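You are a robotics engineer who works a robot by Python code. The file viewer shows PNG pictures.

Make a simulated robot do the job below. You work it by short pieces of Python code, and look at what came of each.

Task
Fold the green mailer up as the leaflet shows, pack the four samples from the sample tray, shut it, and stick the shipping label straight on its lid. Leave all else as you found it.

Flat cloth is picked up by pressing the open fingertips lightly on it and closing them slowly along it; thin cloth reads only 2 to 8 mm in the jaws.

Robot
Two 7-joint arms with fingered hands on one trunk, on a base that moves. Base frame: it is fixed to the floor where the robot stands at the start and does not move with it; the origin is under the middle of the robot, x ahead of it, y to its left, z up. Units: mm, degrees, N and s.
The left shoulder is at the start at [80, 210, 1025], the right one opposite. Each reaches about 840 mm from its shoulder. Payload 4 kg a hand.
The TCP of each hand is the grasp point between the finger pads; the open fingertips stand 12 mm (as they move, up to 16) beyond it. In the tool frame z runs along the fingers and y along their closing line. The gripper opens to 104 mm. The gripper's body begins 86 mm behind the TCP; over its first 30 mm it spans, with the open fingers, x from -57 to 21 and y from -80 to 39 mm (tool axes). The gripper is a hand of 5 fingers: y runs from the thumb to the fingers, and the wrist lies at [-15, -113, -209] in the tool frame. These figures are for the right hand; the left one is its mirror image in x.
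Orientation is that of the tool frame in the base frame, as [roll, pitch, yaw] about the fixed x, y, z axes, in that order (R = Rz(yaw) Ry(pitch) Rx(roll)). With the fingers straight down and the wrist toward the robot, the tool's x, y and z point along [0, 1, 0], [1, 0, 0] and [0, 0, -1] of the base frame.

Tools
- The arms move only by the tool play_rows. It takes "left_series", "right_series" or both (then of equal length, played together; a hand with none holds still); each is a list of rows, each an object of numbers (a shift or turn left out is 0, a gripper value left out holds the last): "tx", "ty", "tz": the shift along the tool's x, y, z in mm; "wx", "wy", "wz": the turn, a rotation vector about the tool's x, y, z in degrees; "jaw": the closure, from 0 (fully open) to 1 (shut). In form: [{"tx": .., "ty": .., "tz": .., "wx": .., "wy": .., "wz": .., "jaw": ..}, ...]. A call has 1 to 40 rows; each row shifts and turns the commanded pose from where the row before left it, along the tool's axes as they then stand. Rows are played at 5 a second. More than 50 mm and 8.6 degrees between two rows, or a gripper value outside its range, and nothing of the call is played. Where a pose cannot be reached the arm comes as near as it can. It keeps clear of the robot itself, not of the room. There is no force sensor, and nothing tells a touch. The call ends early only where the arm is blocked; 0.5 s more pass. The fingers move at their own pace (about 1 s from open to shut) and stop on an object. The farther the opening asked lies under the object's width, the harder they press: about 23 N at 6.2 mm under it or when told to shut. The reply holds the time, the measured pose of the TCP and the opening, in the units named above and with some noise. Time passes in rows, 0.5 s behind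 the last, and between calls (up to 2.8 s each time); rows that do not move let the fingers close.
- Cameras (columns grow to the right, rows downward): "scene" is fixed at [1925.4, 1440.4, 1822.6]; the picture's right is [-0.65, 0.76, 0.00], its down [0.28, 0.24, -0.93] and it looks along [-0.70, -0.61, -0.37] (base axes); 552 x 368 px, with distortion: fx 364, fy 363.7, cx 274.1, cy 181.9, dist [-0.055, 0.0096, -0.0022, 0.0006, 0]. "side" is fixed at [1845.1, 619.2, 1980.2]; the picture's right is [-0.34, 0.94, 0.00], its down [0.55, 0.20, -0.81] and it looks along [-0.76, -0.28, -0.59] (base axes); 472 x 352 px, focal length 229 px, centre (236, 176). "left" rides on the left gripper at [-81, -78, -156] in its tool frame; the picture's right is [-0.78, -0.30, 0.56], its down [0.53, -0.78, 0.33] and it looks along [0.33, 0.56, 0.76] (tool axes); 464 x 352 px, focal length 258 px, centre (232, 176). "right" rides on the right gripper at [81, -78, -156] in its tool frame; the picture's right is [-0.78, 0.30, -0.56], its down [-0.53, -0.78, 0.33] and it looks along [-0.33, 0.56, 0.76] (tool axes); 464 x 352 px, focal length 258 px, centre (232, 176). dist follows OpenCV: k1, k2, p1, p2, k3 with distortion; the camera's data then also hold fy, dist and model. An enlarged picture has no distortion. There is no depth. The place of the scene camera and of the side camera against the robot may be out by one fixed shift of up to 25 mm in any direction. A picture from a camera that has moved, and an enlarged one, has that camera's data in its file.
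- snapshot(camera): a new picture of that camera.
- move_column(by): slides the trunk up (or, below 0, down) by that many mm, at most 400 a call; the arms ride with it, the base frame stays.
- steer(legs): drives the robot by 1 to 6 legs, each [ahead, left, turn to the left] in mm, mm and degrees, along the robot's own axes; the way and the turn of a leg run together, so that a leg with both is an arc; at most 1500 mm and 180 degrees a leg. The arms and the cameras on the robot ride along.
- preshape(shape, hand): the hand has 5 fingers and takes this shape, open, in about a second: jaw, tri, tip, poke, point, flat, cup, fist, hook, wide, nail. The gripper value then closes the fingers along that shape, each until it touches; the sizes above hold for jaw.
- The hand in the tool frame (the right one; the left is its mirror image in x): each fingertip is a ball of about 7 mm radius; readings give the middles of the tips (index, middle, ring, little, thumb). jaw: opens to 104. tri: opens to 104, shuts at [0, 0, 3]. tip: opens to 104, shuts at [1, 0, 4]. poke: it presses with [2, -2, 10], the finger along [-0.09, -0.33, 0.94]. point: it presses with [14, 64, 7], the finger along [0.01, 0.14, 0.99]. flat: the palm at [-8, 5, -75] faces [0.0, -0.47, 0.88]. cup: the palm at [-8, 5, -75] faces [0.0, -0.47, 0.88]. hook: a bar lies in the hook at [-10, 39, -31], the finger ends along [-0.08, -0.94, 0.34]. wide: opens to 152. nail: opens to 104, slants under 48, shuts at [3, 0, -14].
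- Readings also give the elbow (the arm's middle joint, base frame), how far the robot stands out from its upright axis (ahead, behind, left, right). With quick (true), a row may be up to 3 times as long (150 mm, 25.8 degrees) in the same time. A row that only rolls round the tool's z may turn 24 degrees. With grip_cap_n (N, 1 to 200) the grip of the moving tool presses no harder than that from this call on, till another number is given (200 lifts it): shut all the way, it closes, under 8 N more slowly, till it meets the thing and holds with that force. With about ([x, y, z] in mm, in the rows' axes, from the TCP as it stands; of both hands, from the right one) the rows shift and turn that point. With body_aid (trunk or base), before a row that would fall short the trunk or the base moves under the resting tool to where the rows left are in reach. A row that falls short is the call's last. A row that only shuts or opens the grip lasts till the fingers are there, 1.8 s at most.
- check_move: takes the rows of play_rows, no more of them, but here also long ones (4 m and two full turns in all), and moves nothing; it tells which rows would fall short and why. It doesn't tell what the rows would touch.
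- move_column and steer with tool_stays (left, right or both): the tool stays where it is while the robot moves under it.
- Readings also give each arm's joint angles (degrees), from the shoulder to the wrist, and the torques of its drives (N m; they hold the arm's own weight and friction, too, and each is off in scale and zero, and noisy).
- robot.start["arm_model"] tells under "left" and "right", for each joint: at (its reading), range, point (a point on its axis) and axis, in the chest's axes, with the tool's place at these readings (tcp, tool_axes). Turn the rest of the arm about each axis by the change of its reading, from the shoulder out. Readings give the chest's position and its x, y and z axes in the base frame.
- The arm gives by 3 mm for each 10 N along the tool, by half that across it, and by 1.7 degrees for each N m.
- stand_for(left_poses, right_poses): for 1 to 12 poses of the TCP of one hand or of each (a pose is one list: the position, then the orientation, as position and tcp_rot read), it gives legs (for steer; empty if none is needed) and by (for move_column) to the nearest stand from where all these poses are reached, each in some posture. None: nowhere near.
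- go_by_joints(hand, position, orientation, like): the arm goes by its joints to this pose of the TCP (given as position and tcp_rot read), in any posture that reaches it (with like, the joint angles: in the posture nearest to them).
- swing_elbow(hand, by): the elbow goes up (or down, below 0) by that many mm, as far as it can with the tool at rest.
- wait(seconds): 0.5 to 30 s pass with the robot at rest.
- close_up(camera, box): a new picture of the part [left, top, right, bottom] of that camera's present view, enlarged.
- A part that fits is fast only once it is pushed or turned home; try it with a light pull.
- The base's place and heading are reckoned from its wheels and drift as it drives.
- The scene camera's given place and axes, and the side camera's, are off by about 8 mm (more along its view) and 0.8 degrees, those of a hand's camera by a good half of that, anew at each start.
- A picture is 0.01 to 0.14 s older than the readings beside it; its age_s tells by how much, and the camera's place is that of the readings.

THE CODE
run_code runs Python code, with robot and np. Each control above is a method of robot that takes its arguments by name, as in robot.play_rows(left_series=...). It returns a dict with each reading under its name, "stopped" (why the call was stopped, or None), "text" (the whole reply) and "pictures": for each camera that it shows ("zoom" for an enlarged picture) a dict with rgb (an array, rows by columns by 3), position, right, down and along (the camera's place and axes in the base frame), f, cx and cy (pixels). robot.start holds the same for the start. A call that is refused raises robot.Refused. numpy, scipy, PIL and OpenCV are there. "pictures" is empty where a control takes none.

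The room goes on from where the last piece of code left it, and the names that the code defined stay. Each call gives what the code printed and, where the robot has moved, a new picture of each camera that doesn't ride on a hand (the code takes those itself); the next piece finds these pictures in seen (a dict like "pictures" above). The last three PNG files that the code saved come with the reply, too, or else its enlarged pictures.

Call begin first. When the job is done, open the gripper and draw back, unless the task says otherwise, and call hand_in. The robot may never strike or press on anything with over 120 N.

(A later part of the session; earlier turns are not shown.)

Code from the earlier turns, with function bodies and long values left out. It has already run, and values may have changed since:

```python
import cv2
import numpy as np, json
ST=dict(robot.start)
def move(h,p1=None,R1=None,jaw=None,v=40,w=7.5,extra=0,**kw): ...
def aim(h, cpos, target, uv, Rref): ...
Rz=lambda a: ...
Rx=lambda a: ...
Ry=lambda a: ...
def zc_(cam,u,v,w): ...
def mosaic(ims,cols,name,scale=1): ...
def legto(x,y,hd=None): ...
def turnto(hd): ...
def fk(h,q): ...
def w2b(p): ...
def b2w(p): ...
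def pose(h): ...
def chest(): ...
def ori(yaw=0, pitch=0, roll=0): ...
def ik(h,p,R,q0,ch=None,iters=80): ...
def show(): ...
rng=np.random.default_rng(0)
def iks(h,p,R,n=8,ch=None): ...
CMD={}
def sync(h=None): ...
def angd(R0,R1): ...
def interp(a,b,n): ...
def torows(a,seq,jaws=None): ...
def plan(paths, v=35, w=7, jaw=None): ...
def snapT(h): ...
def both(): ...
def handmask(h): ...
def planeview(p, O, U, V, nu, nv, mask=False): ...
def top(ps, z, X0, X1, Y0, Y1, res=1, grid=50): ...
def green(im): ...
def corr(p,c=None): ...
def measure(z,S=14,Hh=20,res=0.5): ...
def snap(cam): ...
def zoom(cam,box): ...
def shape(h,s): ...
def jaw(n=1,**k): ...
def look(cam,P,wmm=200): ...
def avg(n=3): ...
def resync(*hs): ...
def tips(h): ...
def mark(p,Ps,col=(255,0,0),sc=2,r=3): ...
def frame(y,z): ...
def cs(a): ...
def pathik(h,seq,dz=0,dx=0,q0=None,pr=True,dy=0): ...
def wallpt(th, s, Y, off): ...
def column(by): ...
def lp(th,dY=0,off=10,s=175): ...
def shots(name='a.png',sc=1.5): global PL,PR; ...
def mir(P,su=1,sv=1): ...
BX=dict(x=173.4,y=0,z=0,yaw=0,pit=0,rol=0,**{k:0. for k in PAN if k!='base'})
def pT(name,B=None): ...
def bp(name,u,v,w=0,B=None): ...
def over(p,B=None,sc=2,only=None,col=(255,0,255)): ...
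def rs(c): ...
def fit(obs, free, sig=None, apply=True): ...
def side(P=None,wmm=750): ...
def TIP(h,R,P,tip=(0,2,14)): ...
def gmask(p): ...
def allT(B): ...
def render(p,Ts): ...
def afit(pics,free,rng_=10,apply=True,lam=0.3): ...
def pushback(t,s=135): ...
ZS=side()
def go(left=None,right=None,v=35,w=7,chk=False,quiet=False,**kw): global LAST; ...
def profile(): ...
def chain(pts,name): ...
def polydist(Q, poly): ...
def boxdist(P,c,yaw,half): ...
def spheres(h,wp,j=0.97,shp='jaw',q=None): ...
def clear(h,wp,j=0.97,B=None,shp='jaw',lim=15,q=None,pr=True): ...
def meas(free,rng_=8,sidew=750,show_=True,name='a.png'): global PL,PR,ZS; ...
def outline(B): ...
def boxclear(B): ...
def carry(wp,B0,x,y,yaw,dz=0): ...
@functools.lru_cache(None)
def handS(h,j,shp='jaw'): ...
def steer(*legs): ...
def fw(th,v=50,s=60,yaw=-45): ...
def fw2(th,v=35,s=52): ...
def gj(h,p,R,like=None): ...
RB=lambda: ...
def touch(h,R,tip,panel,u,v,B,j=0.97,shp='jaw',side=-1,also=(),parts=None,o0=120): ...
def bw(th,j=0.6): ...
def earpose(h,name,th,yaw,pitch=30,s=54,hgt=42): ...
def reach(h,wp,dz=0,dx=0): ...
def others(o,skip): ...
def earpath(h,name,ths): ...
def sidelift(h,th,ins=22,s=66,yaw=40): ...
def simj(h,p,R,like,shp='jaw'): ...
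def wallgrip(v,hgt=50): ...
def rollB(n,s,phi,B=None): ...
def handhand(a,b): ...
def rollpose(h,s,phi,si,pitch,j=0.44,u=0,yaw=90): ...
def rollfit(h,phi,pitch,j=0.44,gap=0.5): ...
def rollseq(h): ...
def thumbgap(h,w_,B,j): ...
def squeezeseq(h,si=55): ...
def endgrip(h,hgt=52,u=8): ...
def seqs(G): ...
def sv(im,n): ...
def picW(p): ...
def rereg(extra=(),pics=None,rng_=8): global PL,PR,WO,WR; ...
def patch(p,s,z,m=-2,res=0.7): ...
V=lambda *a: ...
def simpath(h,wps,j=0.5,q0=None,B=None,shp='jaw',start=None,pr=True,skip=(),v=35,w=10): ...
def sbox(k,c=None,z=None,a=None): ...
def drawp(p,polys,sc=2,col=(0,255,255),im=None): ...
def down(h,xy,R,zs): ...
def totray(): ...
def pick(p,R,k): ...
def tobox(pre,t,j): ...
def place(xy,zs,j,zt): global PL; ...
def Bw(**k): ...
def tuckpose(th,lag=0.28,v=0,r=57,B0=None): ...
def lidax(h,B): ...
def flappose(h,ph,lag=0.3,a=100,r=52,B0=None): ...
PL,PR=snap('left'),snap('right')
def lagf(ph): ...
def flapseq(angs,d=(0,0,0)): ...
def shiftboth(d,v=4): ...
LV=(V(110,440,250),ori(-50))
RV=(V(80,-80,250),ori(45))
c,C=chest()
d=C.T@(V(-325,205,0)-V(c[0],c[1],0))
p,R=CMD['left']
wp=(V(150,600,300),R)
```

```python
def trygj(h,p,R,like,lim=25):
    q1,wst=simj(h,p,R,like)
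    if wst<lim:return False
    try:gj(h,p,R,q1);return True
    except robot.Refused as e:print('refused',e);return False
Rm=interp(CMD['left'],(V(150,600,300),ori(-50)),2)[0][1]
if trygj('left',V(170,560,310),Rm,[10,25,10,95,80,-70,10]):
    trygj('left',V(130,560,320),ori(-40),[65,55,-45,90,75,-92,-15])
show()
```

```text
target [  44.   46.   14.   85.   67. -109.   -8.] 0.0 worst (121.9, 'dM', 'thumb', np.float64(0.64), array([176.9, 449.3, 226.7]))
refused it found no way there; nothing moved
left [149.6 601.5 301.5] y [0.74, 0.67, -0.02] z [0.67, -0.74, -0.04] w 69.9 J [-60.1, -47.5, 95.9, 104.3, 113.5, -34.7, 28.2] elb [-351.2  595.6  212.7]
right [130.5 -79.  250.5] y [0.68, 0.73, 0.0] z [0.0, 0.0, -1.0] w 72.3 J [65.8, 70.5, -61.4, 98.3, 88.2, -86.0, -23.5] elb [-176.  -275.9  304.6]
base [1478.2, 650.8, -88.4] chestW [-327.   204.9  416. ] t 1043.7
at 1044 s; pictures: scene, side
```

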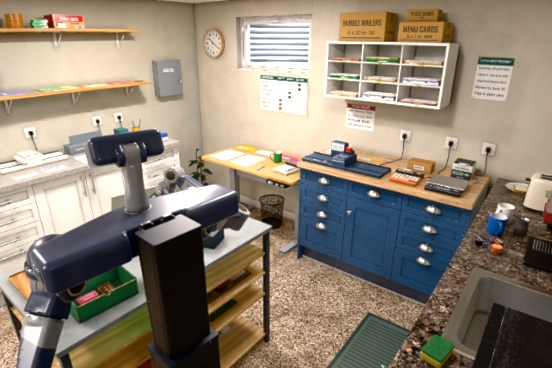

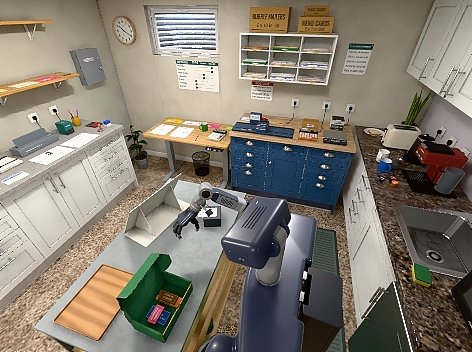

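```python
def jpath(h,q0,q1):
    c,C=chest();P=np.array([c+C@fk(h,q0+(q1-q0)*t)[0] for t in np.linspace(0,1,15)])
    a,b=P[0],P[-1];u=(b-a)/max(1e-6,np.linalg.norm(b-a));s=np.clip((P-a)@u,0,np.linalg.norm(b-a))
    return min(a[2],b[2])-P[:,2].min(),np.linalg.norm(P-a-np.outer(s,u),axis=1).max(),P
q0=np.array(ST['left_joint angles']);cand=[];c,C=chest()
for k in range(3000):
    q1=np.array([45,40,-30,85,90,-70,0])+rng.normal(size=7)*[20,12,20,15,20,20,30]
    P,Rr_,_,_=fk('left',q1);P=c+C@P
    if P[1]<480 or P[2]<200 or P[2]>450 or abs(q1[5])>105:continue
    sk,dv_,PP=jpath('left',q0,q1)
    if sk<25 and dv_<150 and PP[:,1].min()>440 and PP[:,2].min()>180:cand.append((sk+dv_*.3-q1[0]*.3,q1,P,C@Rr_,sk,dv_))
cand.sort(key=lambda x:x[0]);print(len(cand))
for cd in cand[:6]:
    print(np.round(cd[1]),cd[2],round(cd[4]),round(cd[5]))
    if trygj('left',cd[2],cd[3],cd[1]):break
show()
```

```text
0
left [149.6 601.5 301.5] y [0.74, 0.67, -0.02] z [0.67, -0.74, -0.04] w 69.9 J [-60.1, -47.5, 95.9, 104.3, 113.5, -34.7, 28.2] elb [-351.2  595.6  212.7]
right [130.5 -79.  250.5] y [0.68, 0.73, 0.0] z [0.0, 0.0, -1.0] w 72.3 J [65.8, 70.5, -61.4, 98.3, 88.2, -86.0, -23.5] elb [-176.  -275.9  304.6]
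base [1478.2, 650.8, -88.4] chestW [-327.   204.9  416. ] t 1043.7
at 1044 s; pictures: none, as the robot has not moved
```

```python
Rc=frame([1,0,0],[0,-1,0])
wp=[(V(200,560,320),Rz(20)@Rc),(V(240,500,320),Rc)]
simpath('left',wp,0.3)
if go(left=wp,chk=True):go(left=wp)
trygj('left',V(130,520,300),ori(-45),[65,55,-45,90,75,-92,-15]);show()
```

```text
[200. 560. 320.] [-88, -49, 116, 84, 124, -55, 19] err 0.0 marg 17 {}
   [240. 500. 320.] [-107, -59, 116, 65, 138, -67, 8] err 12.4 marg 0 {}
CHK every row is in reach
left at [239.8 500.8 320.3] dev [-0.2  0.8  0.3] ang 0.3 w 69.9 J [-107, -59, 116, 66, 138, -67, 8]
target [  68.   67.  -41.   97.   84. -105.  -24.] 0.0 worst (-3.7, 'sM', 'ring', np.float64(0.36), array([ 63.9, 325.7, 116.4]))
left [239.8 500.8 320.3] y [1.0, -0.0, 0.0] z [-0.0, -1.0, 0.0] w 69.9 J [-106.6, -59.1, 115.7, 66.1, 138.4, -67.3, 8.0] elb [-168.4  657.2  255.3]
right [131.8 -78.6 249.1] y [0.68, 0.73, 0.0] z [0.0, 0.0, -1.0] w 72.3 J [65.9, 70.4, -61.4, 98.6, 88.2, -86.0, -23.4] elb [-176.4 -276.   304.5]
base [1478.2, 650.8, -88.3] chestW [-324.1  205.1  415.6] t 1045.5
at 1045 s; pictures: scene, side
```

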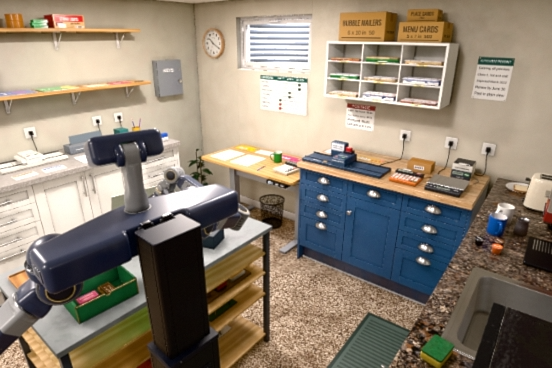

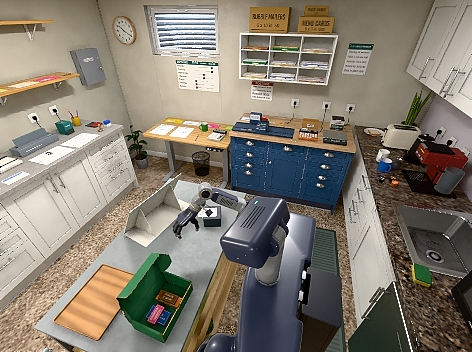

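```python
print(ST['trunk travel left (down, up)']);column(min(210,ST['trunk travel left (down, up)'][1]-5))
def jwalk(h,q1,n=6,lim=25,do=True):
    q0=np.array(ST[h+'_joint angles']);c,C=chest();ws=[]
    for t in np.linspace(0,1,n+1)[1:]:
        q=q0+(np.array(q1)-q0)*t;P,R,_,_=fk(h,q);wp=(c+C@P,C@R);o=clear(h,wp,0,BX,q=q,pr=False);k=min(o,key=lambda k:o[k][0])
        print(np.round(q),wp[0],k,o[k]);ws.append((wp,q,o[k][0]))
    if do and min(x[2] for x in ws)>lim:
        for wp,q,_ in ws:gj(h,*wp,q)
jwalk('left',[68,62,-45,97,80,-95,-24],7)
show()
```

```text
[-626.0, 214.0]
[-81. -42.  92.  71. 131. -71.   3.] [130.4 491.7 343.7] dM (187.0, 'ring')
[-56. -25.  69.  75. 122. -75.  -1.] [ 65.6 383.1 288.2] dM (92.5, 'ring')
[-32.  -7.  46.  80. 114. -79.  -6.] [ 81.2 281.5 346.1] tuck (51.5, 'little')
[ -7.  10.  23.  84. 105. -83. -10.] [126.  248.6 446.6] tuck (127.1, 'little')
[ 18.  27.   1.  88.  97. -87. -15.] [159.5 276.1 516. ] tuck (217.0, 'thumb')
[ 43.  45. -22.  93.  88. -91. -19.] [179.3 357.2 521.7] tuck (247.2, 'thumb')
[ 68.  62. -45.  97.  80. -95. -24.] [160.8 505.7 483.4] tuck (278.9, 'index')
left gj dev [ 0.1 -0.2 -0.1] 0.2 [-81, -41, 94, 71, 128, -72, 4]
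left gj dev [-1.   0.6 -0.2] 0.2 [-54, -23, 70, 75, 119, -77, 0]
left gj dev [-0.1  0.4 -0.5] 0.2 [-29, -8, 44, 80, 114, -79, -6]
left gj dev [ 0.2  1.1 -0.3] 0.4 [-6, 10, 23, 84, 105, -83, -10]
left gj dev [-0.3  0.  -0.4] 0.2 [18, 27, 2, 89, 97, -87, -15]
left gj dev [0.2 0.2 0.2] 0.3 [71, 69, -70, 93, 124, -59, -28]
left gj dev [0.5 0.2 0.8] 0.2 [78, 73, -62, 98, 93, -80, -23]
left [161.3 506.  484.2] y [0.75, -0.65, 0.1] z [0.07, -0.06, -1.0] w 70.0 J [78.0, 73.4, -61.5, 97.7, 92.9, -80.4, -22.9] elb [-177.7  689.1  526.6]
right [130.3 -79.7 458.7] y [0.68, 0.73, 0.0] z [0.0, 0.0, -1.0] w 72.3 J [65.9, 70.5, -61.5, 98.5, 88.3, -86.0, -23.5] elb [-175.  -278.5  514.5]
base [1478.3, 650.8, -88.4] chestW [-323.6  204.5  625.6] t 1061.6
at 1062 s; pictures: scene, side
```

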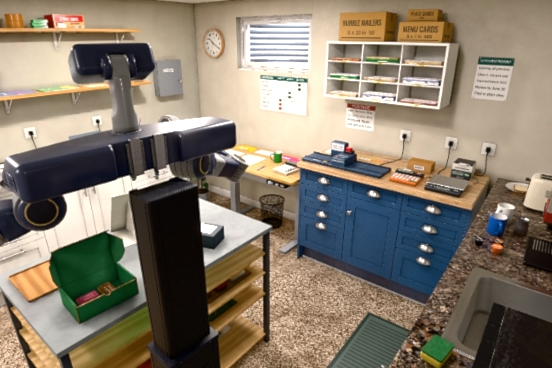

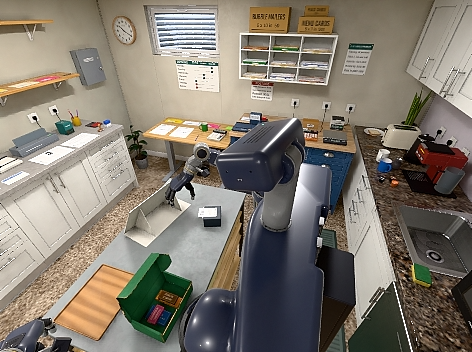

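```python
def twotip(Pf,Pt):
    D=np.linalg.norm(Pf-Pt);return (Pf+Pt)/2,(Pf-Pt)/D,(59.5-D/2)/52.5
def corner(h,B,ph,a=120,r=33,tau=20,gap=0):
    A,N,E=lidax(h,B);O=bp('lid',-157.2-a,-111.5 if h=='left' else 111.5,0,B);f=np.radians(ph);t=np.radians(tau)
    Pt=O+r*(N*np.sin(f)+E*np.cos(f))+9*(-N*np.cos(f)+E*np.sin(f))
    y=-N*np.cos(t)-E*np.sin(t);z=N*np.sin(t)-E*np.cos(t);D=((Pt-O)@N+9+gap)/np.cos(t)
    R=frame(y,z);return (Pt+y*D/2-z*7,R,(59.5-D/2)/52.5)
def squeeze(B,th,v=30,af=120,r=50,gapf=0,gapt=0):
    B=dict(B);B['tuck']=th
    Pf=bp('lid',-157.2-af,v,-9-gapf,B);Pt=bp('tuck',-306-r,v,-9-gapt,B)
    c,y,j=twotip(Pf,Pt);x=-pT('lid',B)[:3,1];z=np.cross(x,y);R=frame(y,z)
    return (c-z*7,R,j)
c0,C0=chest()
for ch in [(V(-325,205,450),C0),(V(-365,207,450),C0),(V(-390,208,430),C0)]:
    print('chest',ch[0])
    for h in('left','right'):
        q=np.array([48,28,-36,69,104,-68,5.])
        for be in(-5,25,56,68):
            B=Bw(back=min(90,90+be),lid=max(0,be),dM=97,dP=97,tuck=67 if be<60 else 106);wp=corner(h,B,97);q,e,m,pts=ik(h,wp[0],wp[1],q,ch)
            print(' ',h,be,np.round(q).astype(int).tolist(),round(e,1),round(m),round(wp[2],2),'elb',pts[3],end='');clear(h,wp,wp[2],B,lim=8)
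    q=np.array([30,60,-70,100,40,-80,40.])
    for be,th in((56,67),(56,90),(56,110),(67,110)):
        B=Bw(back=90,lid=be,dM=90,dP=90,tuck=th);wp=squeeze(B,th);q,e,m,pts=ik('right',wp[0],wp[1],q,ch)
        print('  sq',be,th,np.round(q).astype(int).tolist(),round(e,1),round(m),round(wp[2],2),'elb',pts[3],end='');clear('right',wp,wp[2],B,lim=8)
```

```text
chest [-325.  205.  450.]
  left -5 [27, 38, -22, 48, 103, -84, -1] 0.0 31 0.7 elb [-83.1 487.4 203.5]    left [237.6 286.  204.1] {'lid': (-3.3, 'middle'), 'dM': (-1.2, 'thumb')}
  left 25 [35, 27, -26, 59, 109, -88, -31] 0.0 27 0.7 elb [-138.1  480.8  175.1]    left [170.4 289.9 188.5] {'lid': (-3.3, 'middle'), 'dM': (-1.2, 'thumb')}
  left 56 [40, 24, -34, 53, 116, -97, -70] 0.0 18 0.7 elb [-158.6  483.3  169.2]    left [125.2 292.5 142.8] {'lid': (-3.3, 'middle'), 'dM': (-1.2, 'thumb')}
  left 68 [40, 25, -36, 48, 118, -101, -86] 0.0 14 0.7 elb [-154.2  487.4  171.6]    left [115.3 293.1 119.7] {'lid': (-3.3, 'middle'), 'dM': (-1.2, 'thumb'), 'sM': (5.0, 'thumb'), 'rM': (3.8, 'thumb'), 'iM': (6.0, 'thumb')}
  right -5 [28, 38, -23, 48, 103, -84, -1] 0.0 31 0.7 elb [-117.6 -105.5  203.3]    right [224.2  56.  204.1] {'lid': (-3.3, 'middle'), 'dP': (-1.2, 'thumb')}
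  right 25 [36, 27, -27, 59, 109, -88, -31] 0.0 27 0.7 elb [-171.3  -92.5  175.1]    right [157.   59.9 188.5] {'lid': (-3.3, 'middle'), 'dP': (-1.2, 'thumb')}
  right 56 [42, 24, -35, 53, 116, -97, -70] 0.0 18 0.7 elb [-192.   -92.6  169.3]    right [111.8  62.5 142.8] {'lid': (-3.3, 'middle'), 'dP': (-1.2, 'thumb')}
  right 68 [42, 25, -37, 48, 119, -101, -86] 0.0 14 0.7 elb [-188.   -97.2  171.7]    right [101.9  63.1 119.7] {'lid': (-3.3, 'middle'), 'dP': (-1.2, 'thumb'), 'sP': (5.0, 'thumb'), 'rP': (3.8, 'thumb'), 'iP': (6.0, 'thumb')}
  sq 56 67 [19, 21, -68, 118, -15, -97, 47] 0.0 18 0.4 elb [-173.5  -64.   167.4]    right [ 88.5 149.2 160. ] {'lid': (-2.3, 'middle'), 'tuck': (-0.6, 'thumb')}
  sq 56 90 [29, -11, -69, 119, -45, -64, 36] 0.0 28 0.47 elb [-323.     8.9  156.8]    right [ 92.5 149.  151.1] {'lid': (-3.0, 'middle'), 'tuck': (-1.1, 'thumb')}
  sq 56 110 [11, -20, -49, 114, -67, -42, 54] 0.0 33 0.54 elb [-374.3    4.3  172.5]    right [ 98.3 148.7 145.3] {'lid': (-3.2, 'middle'), 'tuck': (-1.2, 'thumb')}
  sq 67 110 [-21, -19, -25, 104, -94, -46, 90] 0.0 43 0.54 elb [-366.6  -53.3  172.6]    right [ 88.9 149.2 120.6] {'front': (4.9, 'thumb'), 'lid': (-3.2, 'middle'), 'tuck': (-1.2, 'thumb')}
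chest [-365.  207.  450.]
  left -5 [20, 47, -12, 32, 98, -86, -7] 0.0 29 0.7 elb [-78.8 474.7 232.6]    left [237.6 286.  204.1] {'lid': (-3.3, 'middle'), 'dM': (-1.2, 'thumb')}
  left 25 [25, 34, -16, 47, 106, -90, -34] 0.0 25 0.7 elb [-135.7  474.8  192.1]    left [170.4 289.9 188.5] {'lid': (-3.3, 'middle'), 'dM': (-1.2, 'thumb')}
  left 56 [29, 31, -21, 42, 113, -98, -72] 0.0 17 0.7 elb [-154.2  478.   183.6]    left [125.2 292.5 142.8] {'lid': (-3.3, 'middle'), 'dM': (-1.2, 'thumb')}
  left 68 [28, 32, -22, 35, 114, -103, -89] 0.0 12 0.7 elb [-147.5  479.3  187.1]    left [115.3 293.1 119.7] {'lid': (-3.3, 'middle'), 'dM': (-1.2, 'thumb'), 'sM': (5.0, 'thumb'), 'rM': (3.8, 'thumb'), 'iM': (6.0, 'thumb')}
  right -5 [20, 47, -13, 32, 99, -86, -6] 0.0 29 0.7 elb [-112.   -93.8  231.9]    right [224.2  56.  204.1] {'lid': (-3.3, 'middle'), 'dP': (-1.2, 'thumb')}
  right 25 [26, 34, -16, 47, 106, -90, -34] 0.0 25 0.7 elb [-168.5  -87.4  191.8]    right [157.   59.9 188.5] {'lid': (-3.3, 'middle'), 'dP': (-1.2, 'thumb')}
  right 56 [30, 31, -22, 42, 114, -99, -72] 0.0 16 0.7 elb [-187.2  -88.3  183.4]    right [111.8  62.5 142.8] {'lid': (-3.3, 'middle'), 'dP': (-1.2, 'thumb')}
  right 68 [29, 32, -23, 35, 115, -103, -89] 0.0 12 0.7 elb [-180.6  -90.4  186.9]    right [101.9  63.1 119.7] {'lid': (-3.3, 'middle'), 'dP': (-1.2, 'thumb'), 'sP': (5.0, 'thumb'), 'rP': (3.8, 'thumb'), 'iP': (6.0, 'thumb')}
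  sq 56 67 [25, 41, -80, 112, 1, -94, 62] 0.0 21 0.4 elb [-138.4 -115.2  220.6]    right [ 88.5 149.2 160. ] {'lid': (-2.3, 'middle'), 'tuck': (-0.6, 'thumb')}
  sq 56 90 [22, 6, -65, 113, -35, -70, 43] 0.0 34 0.47 elb [-287.8  -32.7  150.8]    right [ 92.5 149.  151.1] {'lid': (-3.0, 'middle'), 'tuck': (-1.1, 'thumb')}
  sq 56 110 [22, -12, -57, 109, -60, -43, 50] 0.0 38 0.54 elb [-372.5    8.7  158.9]    right [ 98.3 148.7 145.3] {'lid': (-3.2, 'middle'), 'tuck': (-1.2, 'thumb')}
  sq 67 110 [-3, -15, -35, 101, -93, -38, 86] 0.0 46 0.54 elb [-393.5  -18.3  164.7]    right [ 88.9 149.2 120.6] {'front': (4.9, 'thumb'), 'lid': (-3.2, 'middle'), 'tuck': (-1.2, 'thumb')}
chest [-390.  208.  430.]
  left -5 [17, 54, -7, 23, 95, -87, -8] 0.0 21 0.7 elb [-77.  469.5 238.4]    left [237.6 286.  204.1] {'lid': (-3.3, 'middle'), 'dM': (-1.2, 'thumb')}
  left 25 [22, 40, -11, 42, 104, -90, -33] 0.0 25 0.7 elb [-135.8  472.2  186.4]    left [170.4 289.9 188.5] {'lid': (-3.3, 'middle'), 'dM': (-1.2, 'thumb')}
  left 56 [24, 35, -16, 38, 112, -98, -70] 0.0 17 0.7 elb [-156.1  475.4  174.6]    left [125.2 292.5 142.8] {'lid': (-3.3, 'middle'), 'dM': (-1.2, 'thumb')}
  left 68 [24, 37, -17, 32, 112, -103, -87] 0.0 12 0.7 elb [-150.2  476.2  178.2]    left [115.3 293.1 119.7] {'lid': (-3.3, 'middle'), 'dM': (-1.2, 'thumb'), 'sM': (5.0, 'thumb'), 'rM': (3.8, 'thumb'), 'iM': (6.0, 'thumb')}
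  right -5 [17, 54, -7, 24, 95, -87, -7] 0.0 22 0.7 elb [-109.9  -89.4  237. ]    right [224.2  56.  204.1] {'lid': (-3.3, 'middle'), 'dP': (-1.2, 'thumb')}
  right 25 [22, 39, -12, 42, 105, -90, -33] 0.0 25 0.7 elb [-168.4  -85.3  185.8]    right [157.   59.9 188.5] {'lid': (-3.3, 'middle'), 'dP': (-1.2, 'thumb')}
  right 56 [25, 35, -16, 39, 112, -98, -70] 0.0 17 0.7 elb [-188.9  -86.   174. ]    right [111.8  62.5 142.8] {'lid': (-3.3, 'middle'), 'dP': (-1.2, 'thumb')}
  right 68 [25, 36, -17, 32, 113, -103, -87] 0.0 12 0.7 elb [-183.2  -87.5  177.6]    right [101.9  63.1 119.7] {'lid': (-3.3, 'middle'), 'dP': (-1.2, 'thumb'), 'sP': (5.0, 'thumb'), 'rP': (3.8, 'thumb'), 'iP': (6.0, 'thumb')}
  sq 56 67 [25, 62, -88, 108, 19, -91, 76] 0.0 24 0.4 elb [-100.9 -147.7  287.7]    right [ 88.5 149.2 160. ] {'lid': (-2.3, 'middle'), 'tuck': (-0.6, 'thumb')}
  sq 56 90 [21, 18, -67, 111, -27, -77, 47] 0.0 36 0.47 elb [-253.   -58.5  142.9]    right [ 92.5 149.  151.1] {'lid': (-3.0, 'middle'), 'tuck': (-1.1, 'thumb')}
  sq 56 110 [24, -1, -63, 109, -52, -51, 50] 0.0 38 0.54 elb [-345.9  -15.3  130.4]    right [ 98.3 148.7 145.3] {'lid': (-3.2, 'middle'), 'tuck': (-1.2, 'thumb')}
  sq 67 110 [15, -13, -48, 102, -86, -34, 77] 0.0 45 0.54 elb [-404.6    3.7  140.5]    right [ 88.9 149.2 120.6] {'front': (4.9, 'thumb'), 'lid': (-3.2, 'middle'), 'tuck': (-1.2, 'thumb')}
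at 1062 s; pictures: none, as the robot has not moved
```

```python
steer([-42,0,0]);column(-200);show()
def cpre(h,B,out=45,gap=4):
    p,R,j=corner(h,B,B['dM' if h=='left' else 'dP'],tau=TAU,gap=gap);A,N,E=lidax(h,B)
    return (p+E*out+N*out*0.3,R,j)
TAU=23
S={}
for h in('left','right'):
    pre=cpre(h,BX);s=1 if h=='left' else -1
    mid=(V(BX['x'],BX['y'],240)+RB()@V(10,s*250,0),interp(CMD[h],pre[:2],2)[0][1])
    S[h]=[mid,pre[:2]];simpath(h,S[h]+[corner(h,BX,62,tau=TAU,gap=4)],0.65)
if go(**S,chk=True):
    go(**S);jaw(left=0.66,right=0.66)
    meas(['x','y','yaw','lid','back','dM','dP'],rng_=3);afit([PL,PR],['x','y','yaw','lid','back'],3,apply=False)
```

```text
left [117.3 509.7 285.4] y [0.75, -0.65, 0.1] z [0.07, -0.06, -1.0] w 70.0 J [78.1, 73.8, -61.4, 97.7, 93.3, -80.5, -23.0] elb [-218.6  690.6  331.1]
right [ 87.8 -77.  260.4] y [0.68, 0.73, -0.0] z [-0.0, -0.0, -1.0] w 72.3 J [66.0, 70.7, -61.1, 98.7, 88.5, -86.3, -23.3] elb [-215.8 -278.3  316.8]
base [1473.3, 695.1, -88.1] chestW [-366.1  206.3  423.3] t 1066.2
   [172. 425. 240.] [56, 63, -56, 65, 107, -86, -13] err 0.0 marg 29 {}
   [237. 349. 205.] [26, 56, -18, 21, 103, -95, -8] err 0.0 marg 19 {}
   [247. 304. 203.] [20, 55, -10, 23, 97, -91, -7] err 0.0 marg 21 {'lid': (3.9, 'middle'), 'dM': (-0.8, 'thumb')}
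   [143. -74. 240.] [53, 67, -58, 57, 111, -91, -20] err 0.0 marg 24 {}
   [215.  -4. 205.] [27, 55, -19, 24, 103, -95, -7] err 0.0 marg 20 {}
   [232.  37. 203.] [20, 55, -11, 24, 98, -91, -7] err 0.0 marg 22 {'lid': (3.9, 'middle'), 'dP': (2.0, 'thumb')}
CHK every row is in reach
left at [237.7 348.2 203.2] dev [ 1.  -1.  -1.4] ang 0.3 w 70.0 J [32, 59, -50, 23, 131, -90, -10]
right at [214.3  -6.4 202.4] dev [-0.8 -2.5 -2.3] ang 0.2 w 72.3 J [33, 57, -46, 24, 128, -90, -10]
left w 37.5 tips [[-6.9, 23.0, 4.3], [10.7, 24.9, 4.0], [28.8, 25.1, -0.9], [43.1, 27.7, -12.4], [-0.2, -24.6, 3.0]]
right w 35.0 tips [[5.9, 24.7, 4.8], [-10.5, 25.1, 4.3], [-27.3, 24.8, -0.4], [-42.1, 27.0, -11.8], [0.4, -25.7, 3.1]]
{'x': 145.2, 'y': 177.5, 'yaw': -182.8, 'lid': -0.7, 'back': 83.7, 'dM': 62.3, 'dP': 62.3} cost 8156
{'x': 143.4, 'y': 179.6, 'yaw': -182.8, 'lid': -1.7, 'back': 83.7} cost 3277
at 1072 s; pictures: scene, side, a.png
```

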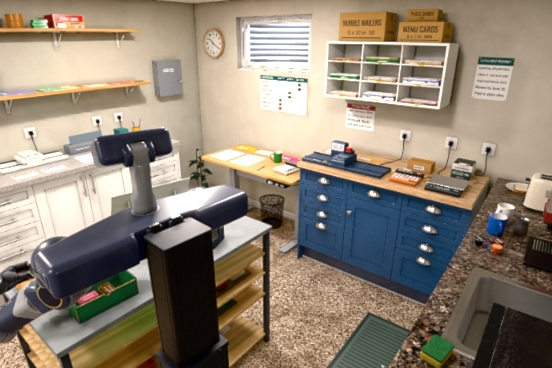

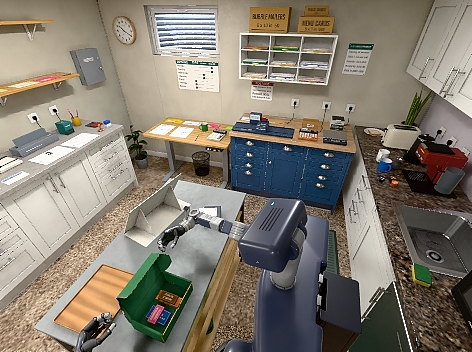

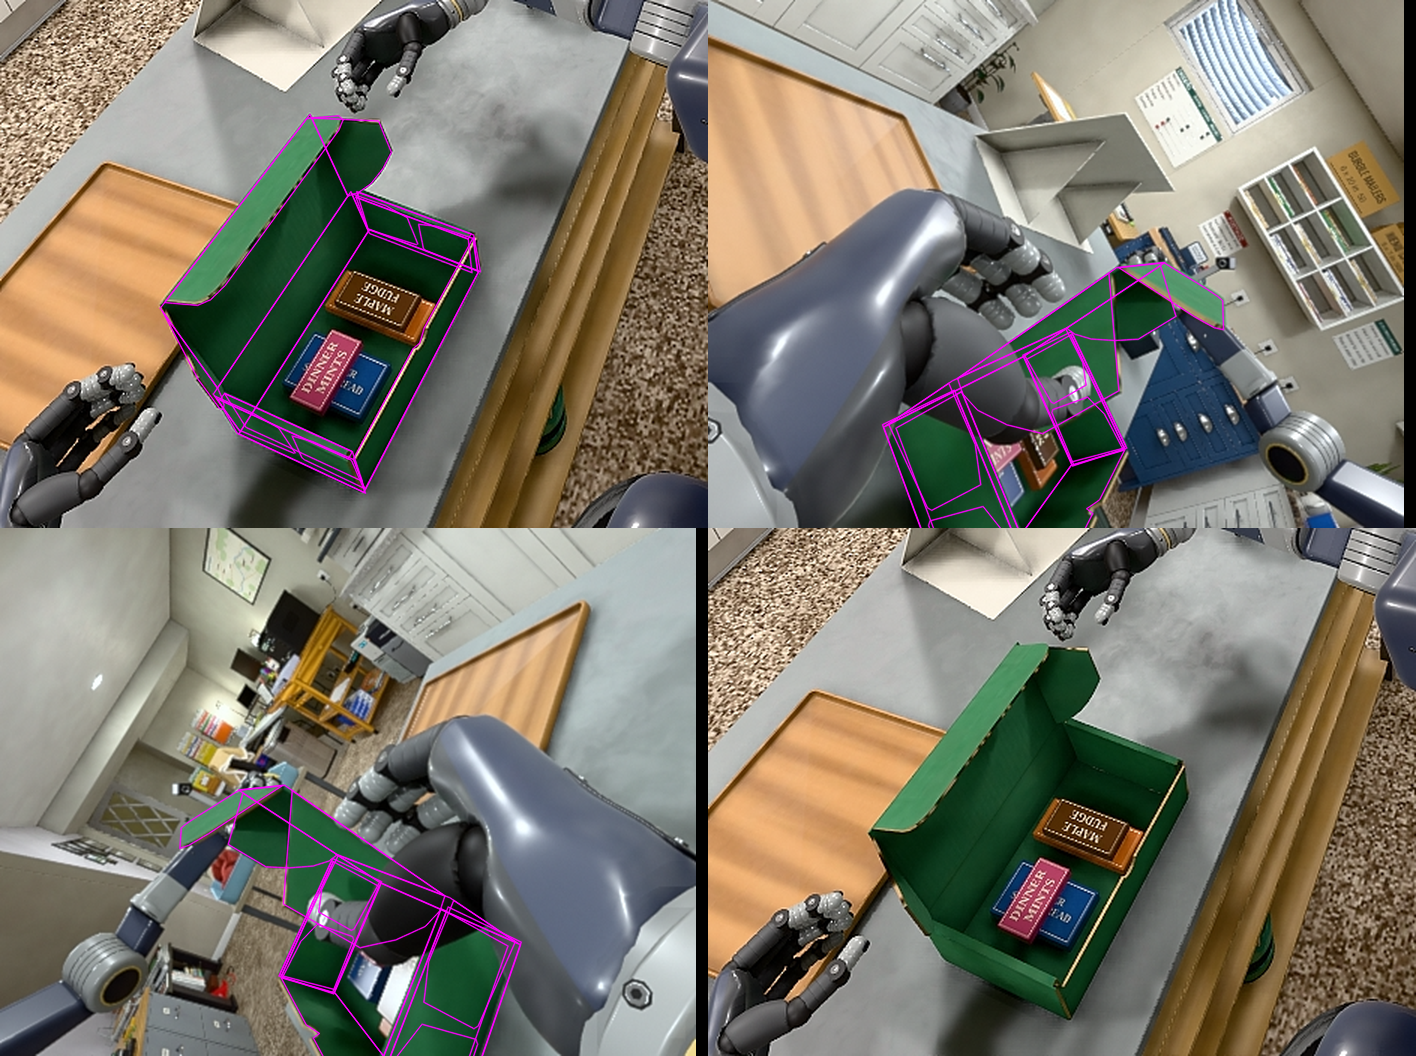

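```python
rereg(['lid'],rng_=2);resync()
JC=0.66
def cornerj(h,B,ph,a=120,r=33,tau=23,j=None):
    j=JC if j is None else j
    A,N,E=lidax(h,B);O=bp('lid',-157.2-a,-111.5 if h=='left' else 111.5,0,B);f=np.radians(ph);t=np.radians(tau)
    Pt=O+r*(N*np.sin(f)+E*np.cos(f))+9*(-N*np.cos(f)+E*np.sin(f))
    y=-N*np.cos(t)-E*np.sin(t);z=N*np.sin(t)-E*np.cos(t)
    return (Pt+y*(tipy(j)+0.5)-z*7,frame(y,z))
tipy=lambda j:59.5-52.5*j
B0=dict(BX)
S={h:[(lambda w:(w[0]+lidax(h,B0)[2]*12,w[1]))(cornerj(h,B0,62))]+[cornerj(h,B0,a_) for a_ in(62,70,78,86,94,100)] for h in('left','right')}
assert go(**S,chk=True);go(**S,v=15)
for h in S:print(h,ST[h+'_joint torques'],ST[h+'_fingertips'])
BX.update(dM=95,dP=95);meas(['x','y','yaw','lid','dM','dP'],rng_=3)
```

```text
{'x': 145.2, 'y': 179.0, 'yaw': -182.8, 'lid': -0.7} cost 3323
shift [0.  1.5 0. ] rot 0.0
resync left [ 0.1 -0.1  0. ] 0.21
resync right [0.1 1.6 1. ] 0.0
CHK every row is in reach
left at [240.8 283.4 204.2] dev [-1.6 -0.7  0.6] ang 0.2 w 35.5 J [29, 55, -52, 32, 132, -80, -6]
right at [231.8  63.  203.7] dev [0.4 1.  0.1] ang 0.2 w 37.0 J [27, 54, -45, 31, 126, -82, -5]
left [-3.03, 15.11, 3.15, 6.33, 1.3, -0.23, -0.07] [[-6.9, 23.0, 4.3], [10.7, 24.9, 4.0], [28.8, 25.1, -0.9], [43.1, 27.7, -12.4], [0.2, -26.0, 3.2]]
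right [-0.18, 18.44, 2.84, 5.43, 0.96, -0.13, -0.02] [[5.9, 24.7, 4.8], [-10.5, 25.1, 4.3], [-27.3, 24.8, -0.4], [-42.1, 27.0, -11.8], [0.3, -26.6, 3.0]]
{'x': 144.8, 'y': 176.0, 'yaw': -182.8, 'lid': 1.4, 'dM': 93.9, 'dP': 92.1} cost 12071
at 1076 s; pictures: scene, side, a.png
```

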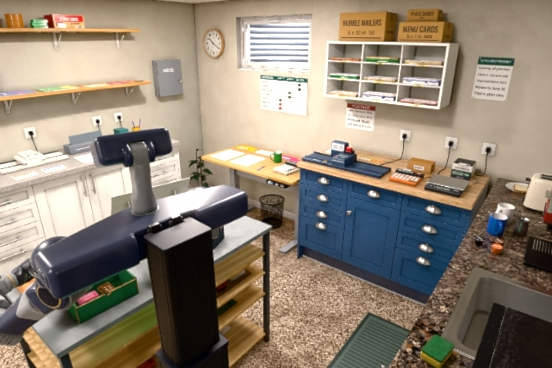

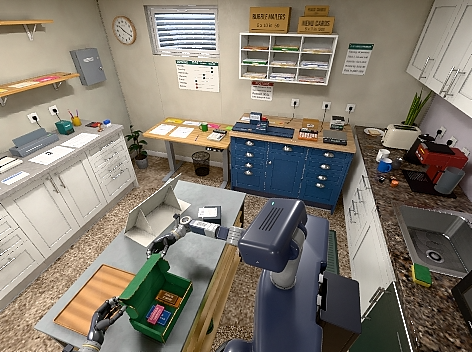

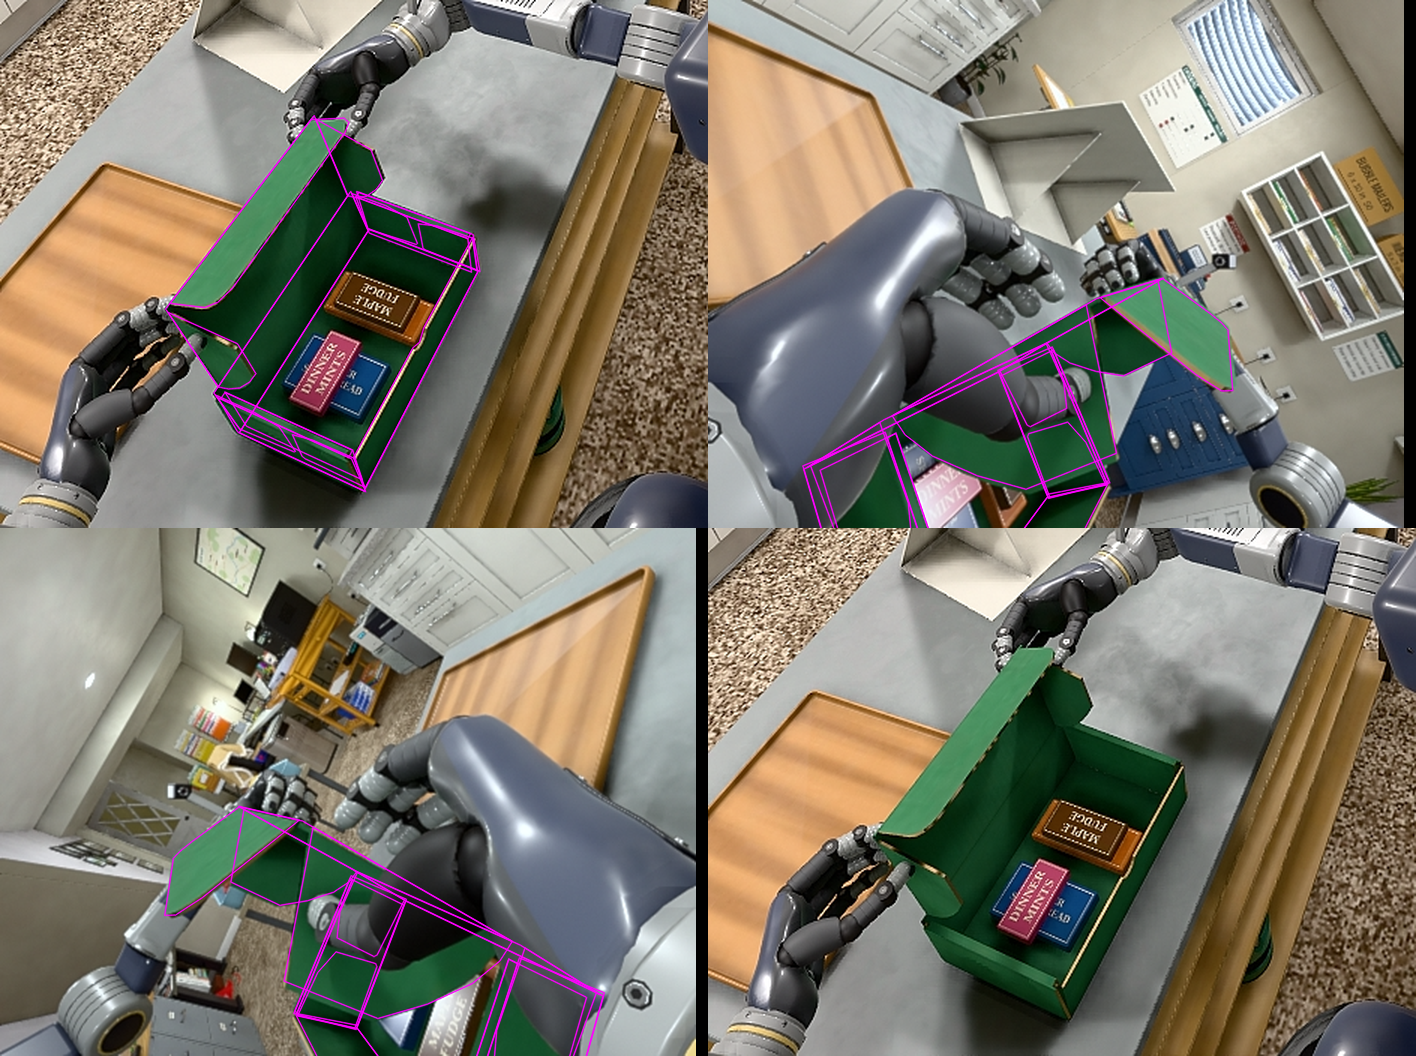

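```python
B0.update(y=177)
def Bt(t):
    B=dict(B0);f=min(1,(t+7)/13.);B['back']=83.7+6.3*f;B['lid']=t+90-B['back'];return B
def lidseq(ts,ph=104,hs=('left','right'),a=None): return {h:[cornerj(h,Bt(t),ph,a=a or 120-2*min(1,(t+7)/20)) for t in ts] for h in hs}
S=lidseq([-7,-2,3,8,14,20,26])
assert go(**S,chk=True);go(**S,v=15)
for h in S:print(h,ST[h+'_joint torques'],ST[h+'_fingertips'])
BX.update(back=89,lid=26,dM=96,dP=96);meas(['x','y','yaw','pit','z','lid','back','dM','dP'],rng_=3)
```

```text
CHK every row is in reach
left at [167.9 284.7 188.2] dev [ 0.2 -0.1  1.7] ang 0.3 w 36.0 J [40, 41, -50, 52, 128, -81, -34]
right at [157.   68.5 188.3] dev [-0.   1.   1.8] ang 0.4 w 34.7 J [37, 40, -44, 51, 124, -83, -34]
left [-2.4, 11.39, 2.84, 6.25, 1.16, -0.25, -0.14] [[-5.6, 24.8, 4.4], [10.7, 24.9, 4.0], [28.8, 25.1, -0.9], [43.1, 27.7, -12.4], [0.2, -26.0, 3.2]]
right [-0.31, 14.92, 2.39, 5.54, 0.76, -0.41, -0.06] [[5.8, 24.5, 4.1], [-10.5, 25.1, 4.3], [-27.3, 24.8, -0.4], [-42.1, 27.0, -11.8], [0.1, -25.7, 3.5]]
{'x': 139.9, 'y': 178.3, 'yaw': -182.5, 'pit': -0.8, 'z': 1.6, 'lid': 24.2, 'back': 89.1, 'dM': 97.6, 'dP': 95.7} cost 10481
at 1078 s; pictures: scene, side, a.png
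```

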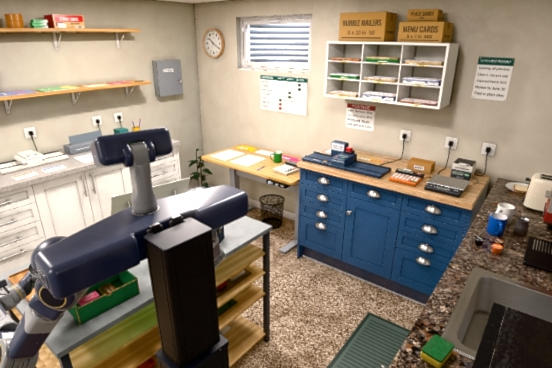

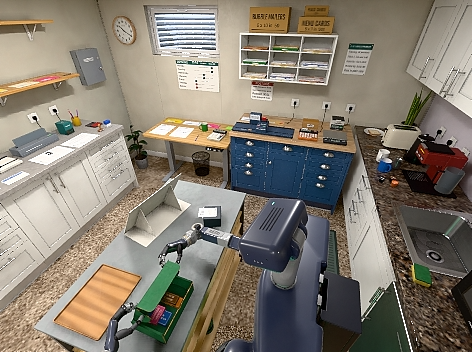

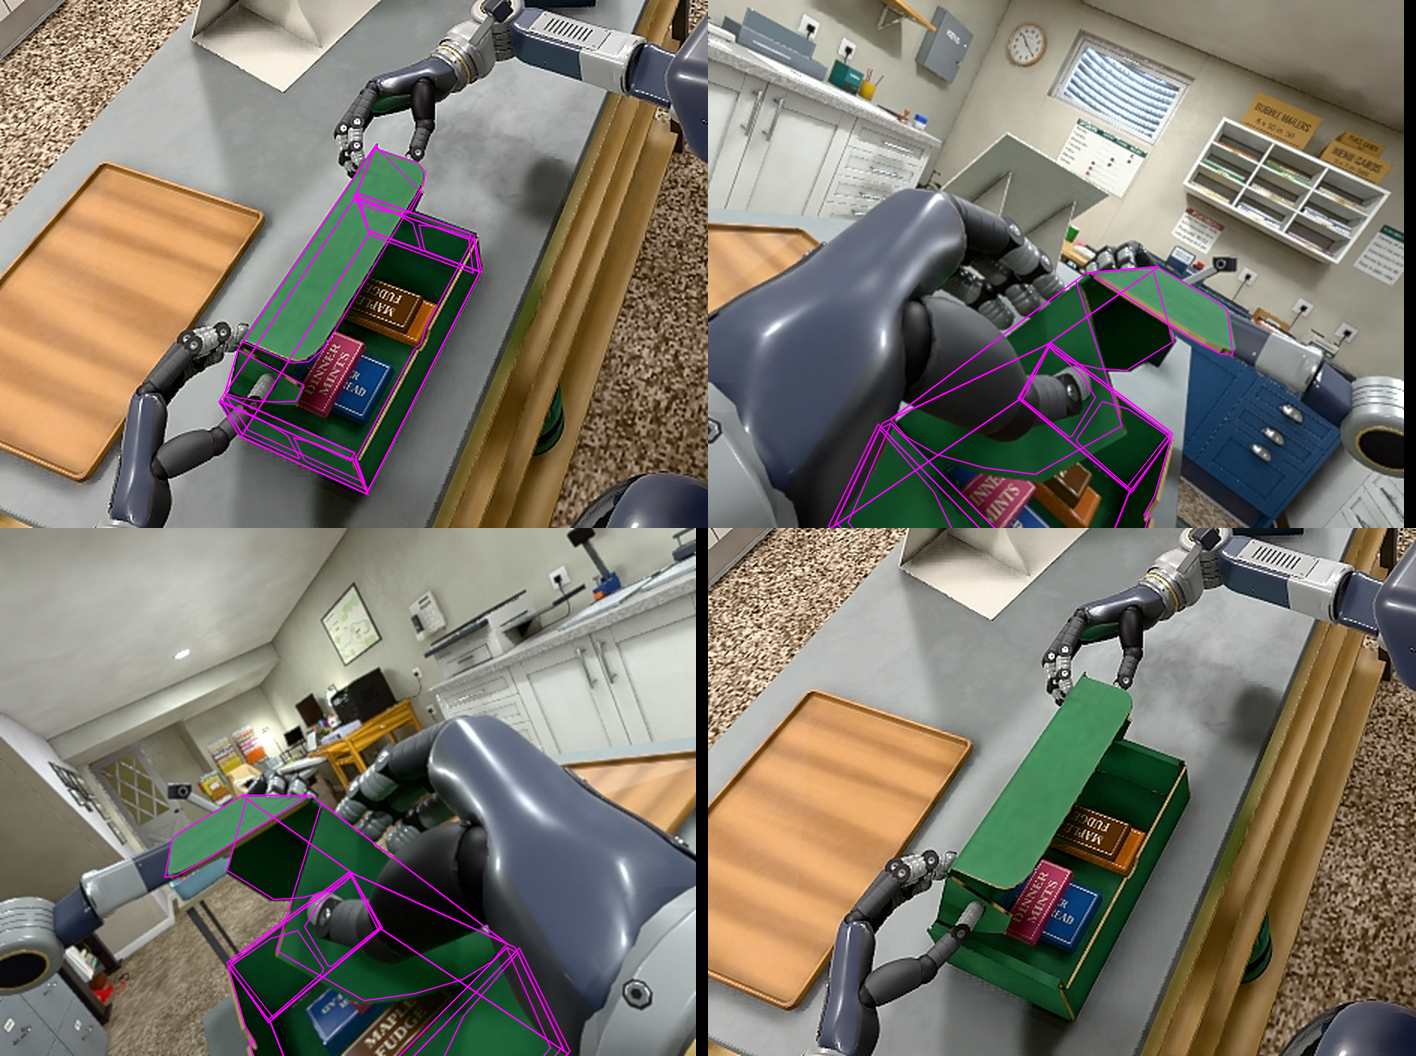

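```python
B0.update(x=141.5)
S=lidseq([32,38,44,50,56])
assert go(**S,chk=True);go(**S,v=15)
for h in S:print(h,ST[h+'_joint torques'],ST[h+'_fingertips'])
BX.update(back=90,lid=54,z=0,pit=0);meas(['x','y','yaw','pit','z','lid','back','tuck'],rng_=3)
Zs=[look('left',bp('dM',-240,-160),170),look('right',bp('dP',-240,160),170)]
mosaic([cv2.resize(np.clip(z['rgb']*1.3,0,255).astype(np.uint8),(696,528),interpolation=cv2.INTER_CUBIC) for z in Zs],2,'b.png')
```

```text
CHK every row is in reach
left at [118.1 284.8 143.6] dev [-2.6 -2.1  0.4] ang 0.4 w 36.1 J [42, 33, -48, 53, 126, -90, -68]
right at [109.3  70.7 144.8] dev [-0.7  1.1  1.6] ang 0.5 w 31.0 J [39, 33, -42, 51, 123, -92, -68]
left [-2.35, 10.72, 2.62, 6.78, 1.36, -0.3, 0.09] [[-5.6, 24.8, 4.4], [10.7, 24.9, 4.0], [28.8, 25.1, -0.9], [43.1, 27.7, -12.4], [0.2, -26.0, 3.2]]
right [0.26, 12.64, 1.54, 5.04, 0.62, -0.43, 0.0] [[6.3, 22.6, 4.4], [-10.5, 21.9, 3.7], [-26.6, 19.9, -0.1], [-41.1, 18.8, -12.5], [-0.1, -21.3, 2.4]]
{'x': 137.7, 'y': 177.4, 'yaw': -182.7, 'pit': 0.1, 'z': -0.5, 'lid': 53.8, 'back': 89.9, 'tuck': 65.7} cost 8231
at 1080 s; pictures: scene, side, a.png, b.png
```

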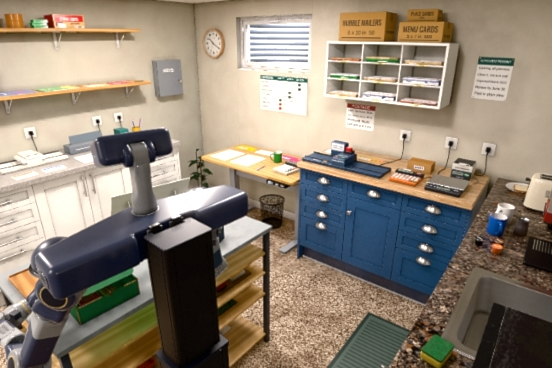

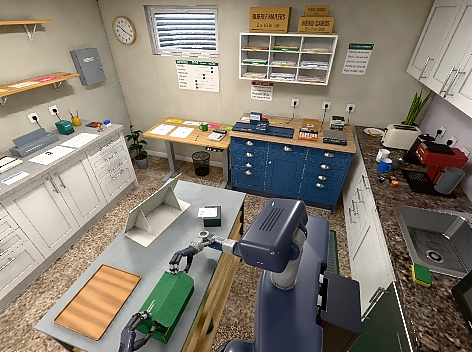

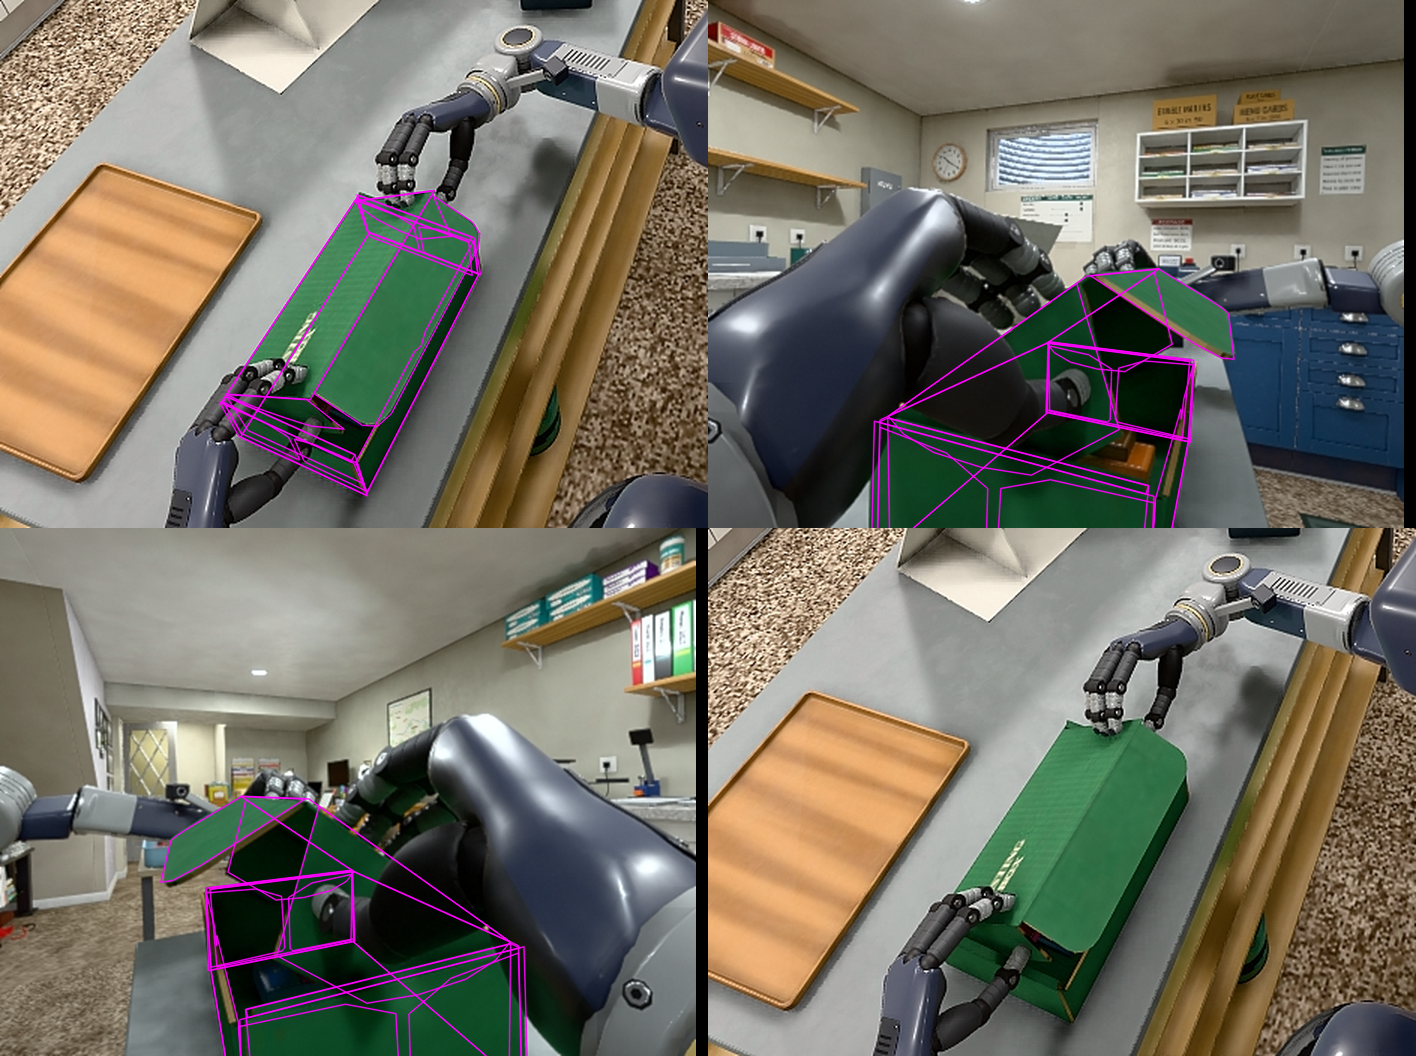

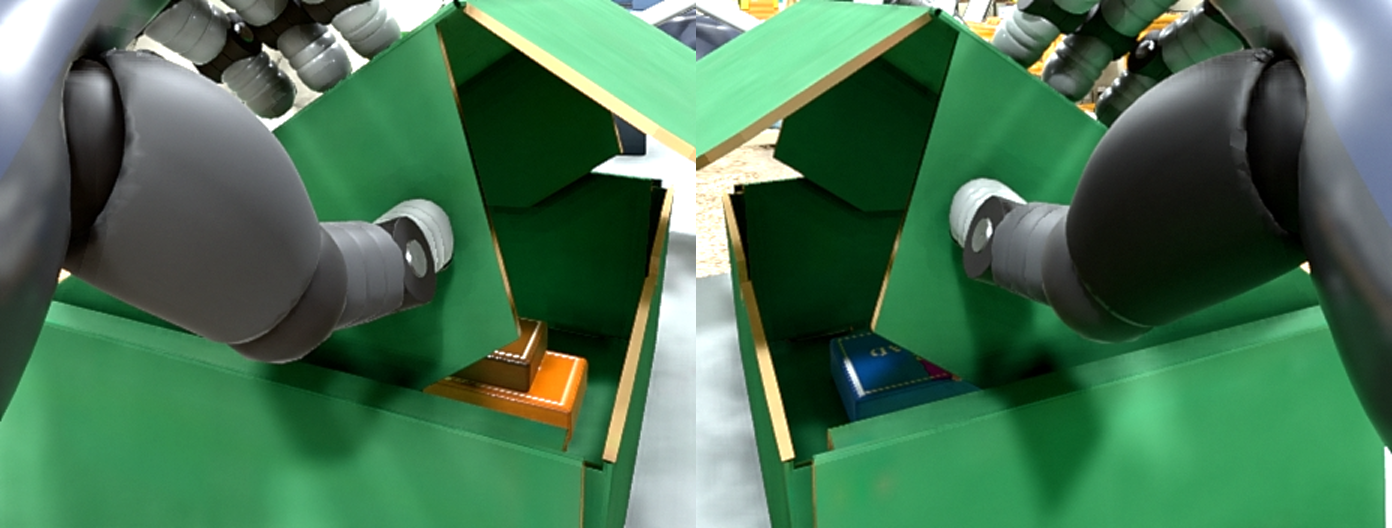

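```python
def pivot(h,deg,wp=None,j=None):
    p,R=wp or CMD[h];F=p+R@V(0,tipy(JC if j is None else j),7);R2=R@Rx(-deg) if False else None
    # turn about the finger row so that the thumb draws back along -z
    R2=R@Rx(deg);return (F-R2@V(0,tipy(JC if j is None else j),7),R2)
for h in('left','right'):
    w_=pivot(h,9);print(h,(w_[0]+w_[1]@V(0,-25,7))-(CMD[h][0]+CMD[h][1]@V(0,-25,7)))
S={h:[pivot(h,9)] for h in('left','right')}
assert go(**S,chk=True)
```

```text
left [2.4 6.8 3. ]
right [ 1.7 -7.   3. ]
CHK every row is in reach
at 1080 s; pictures: scene, side
```

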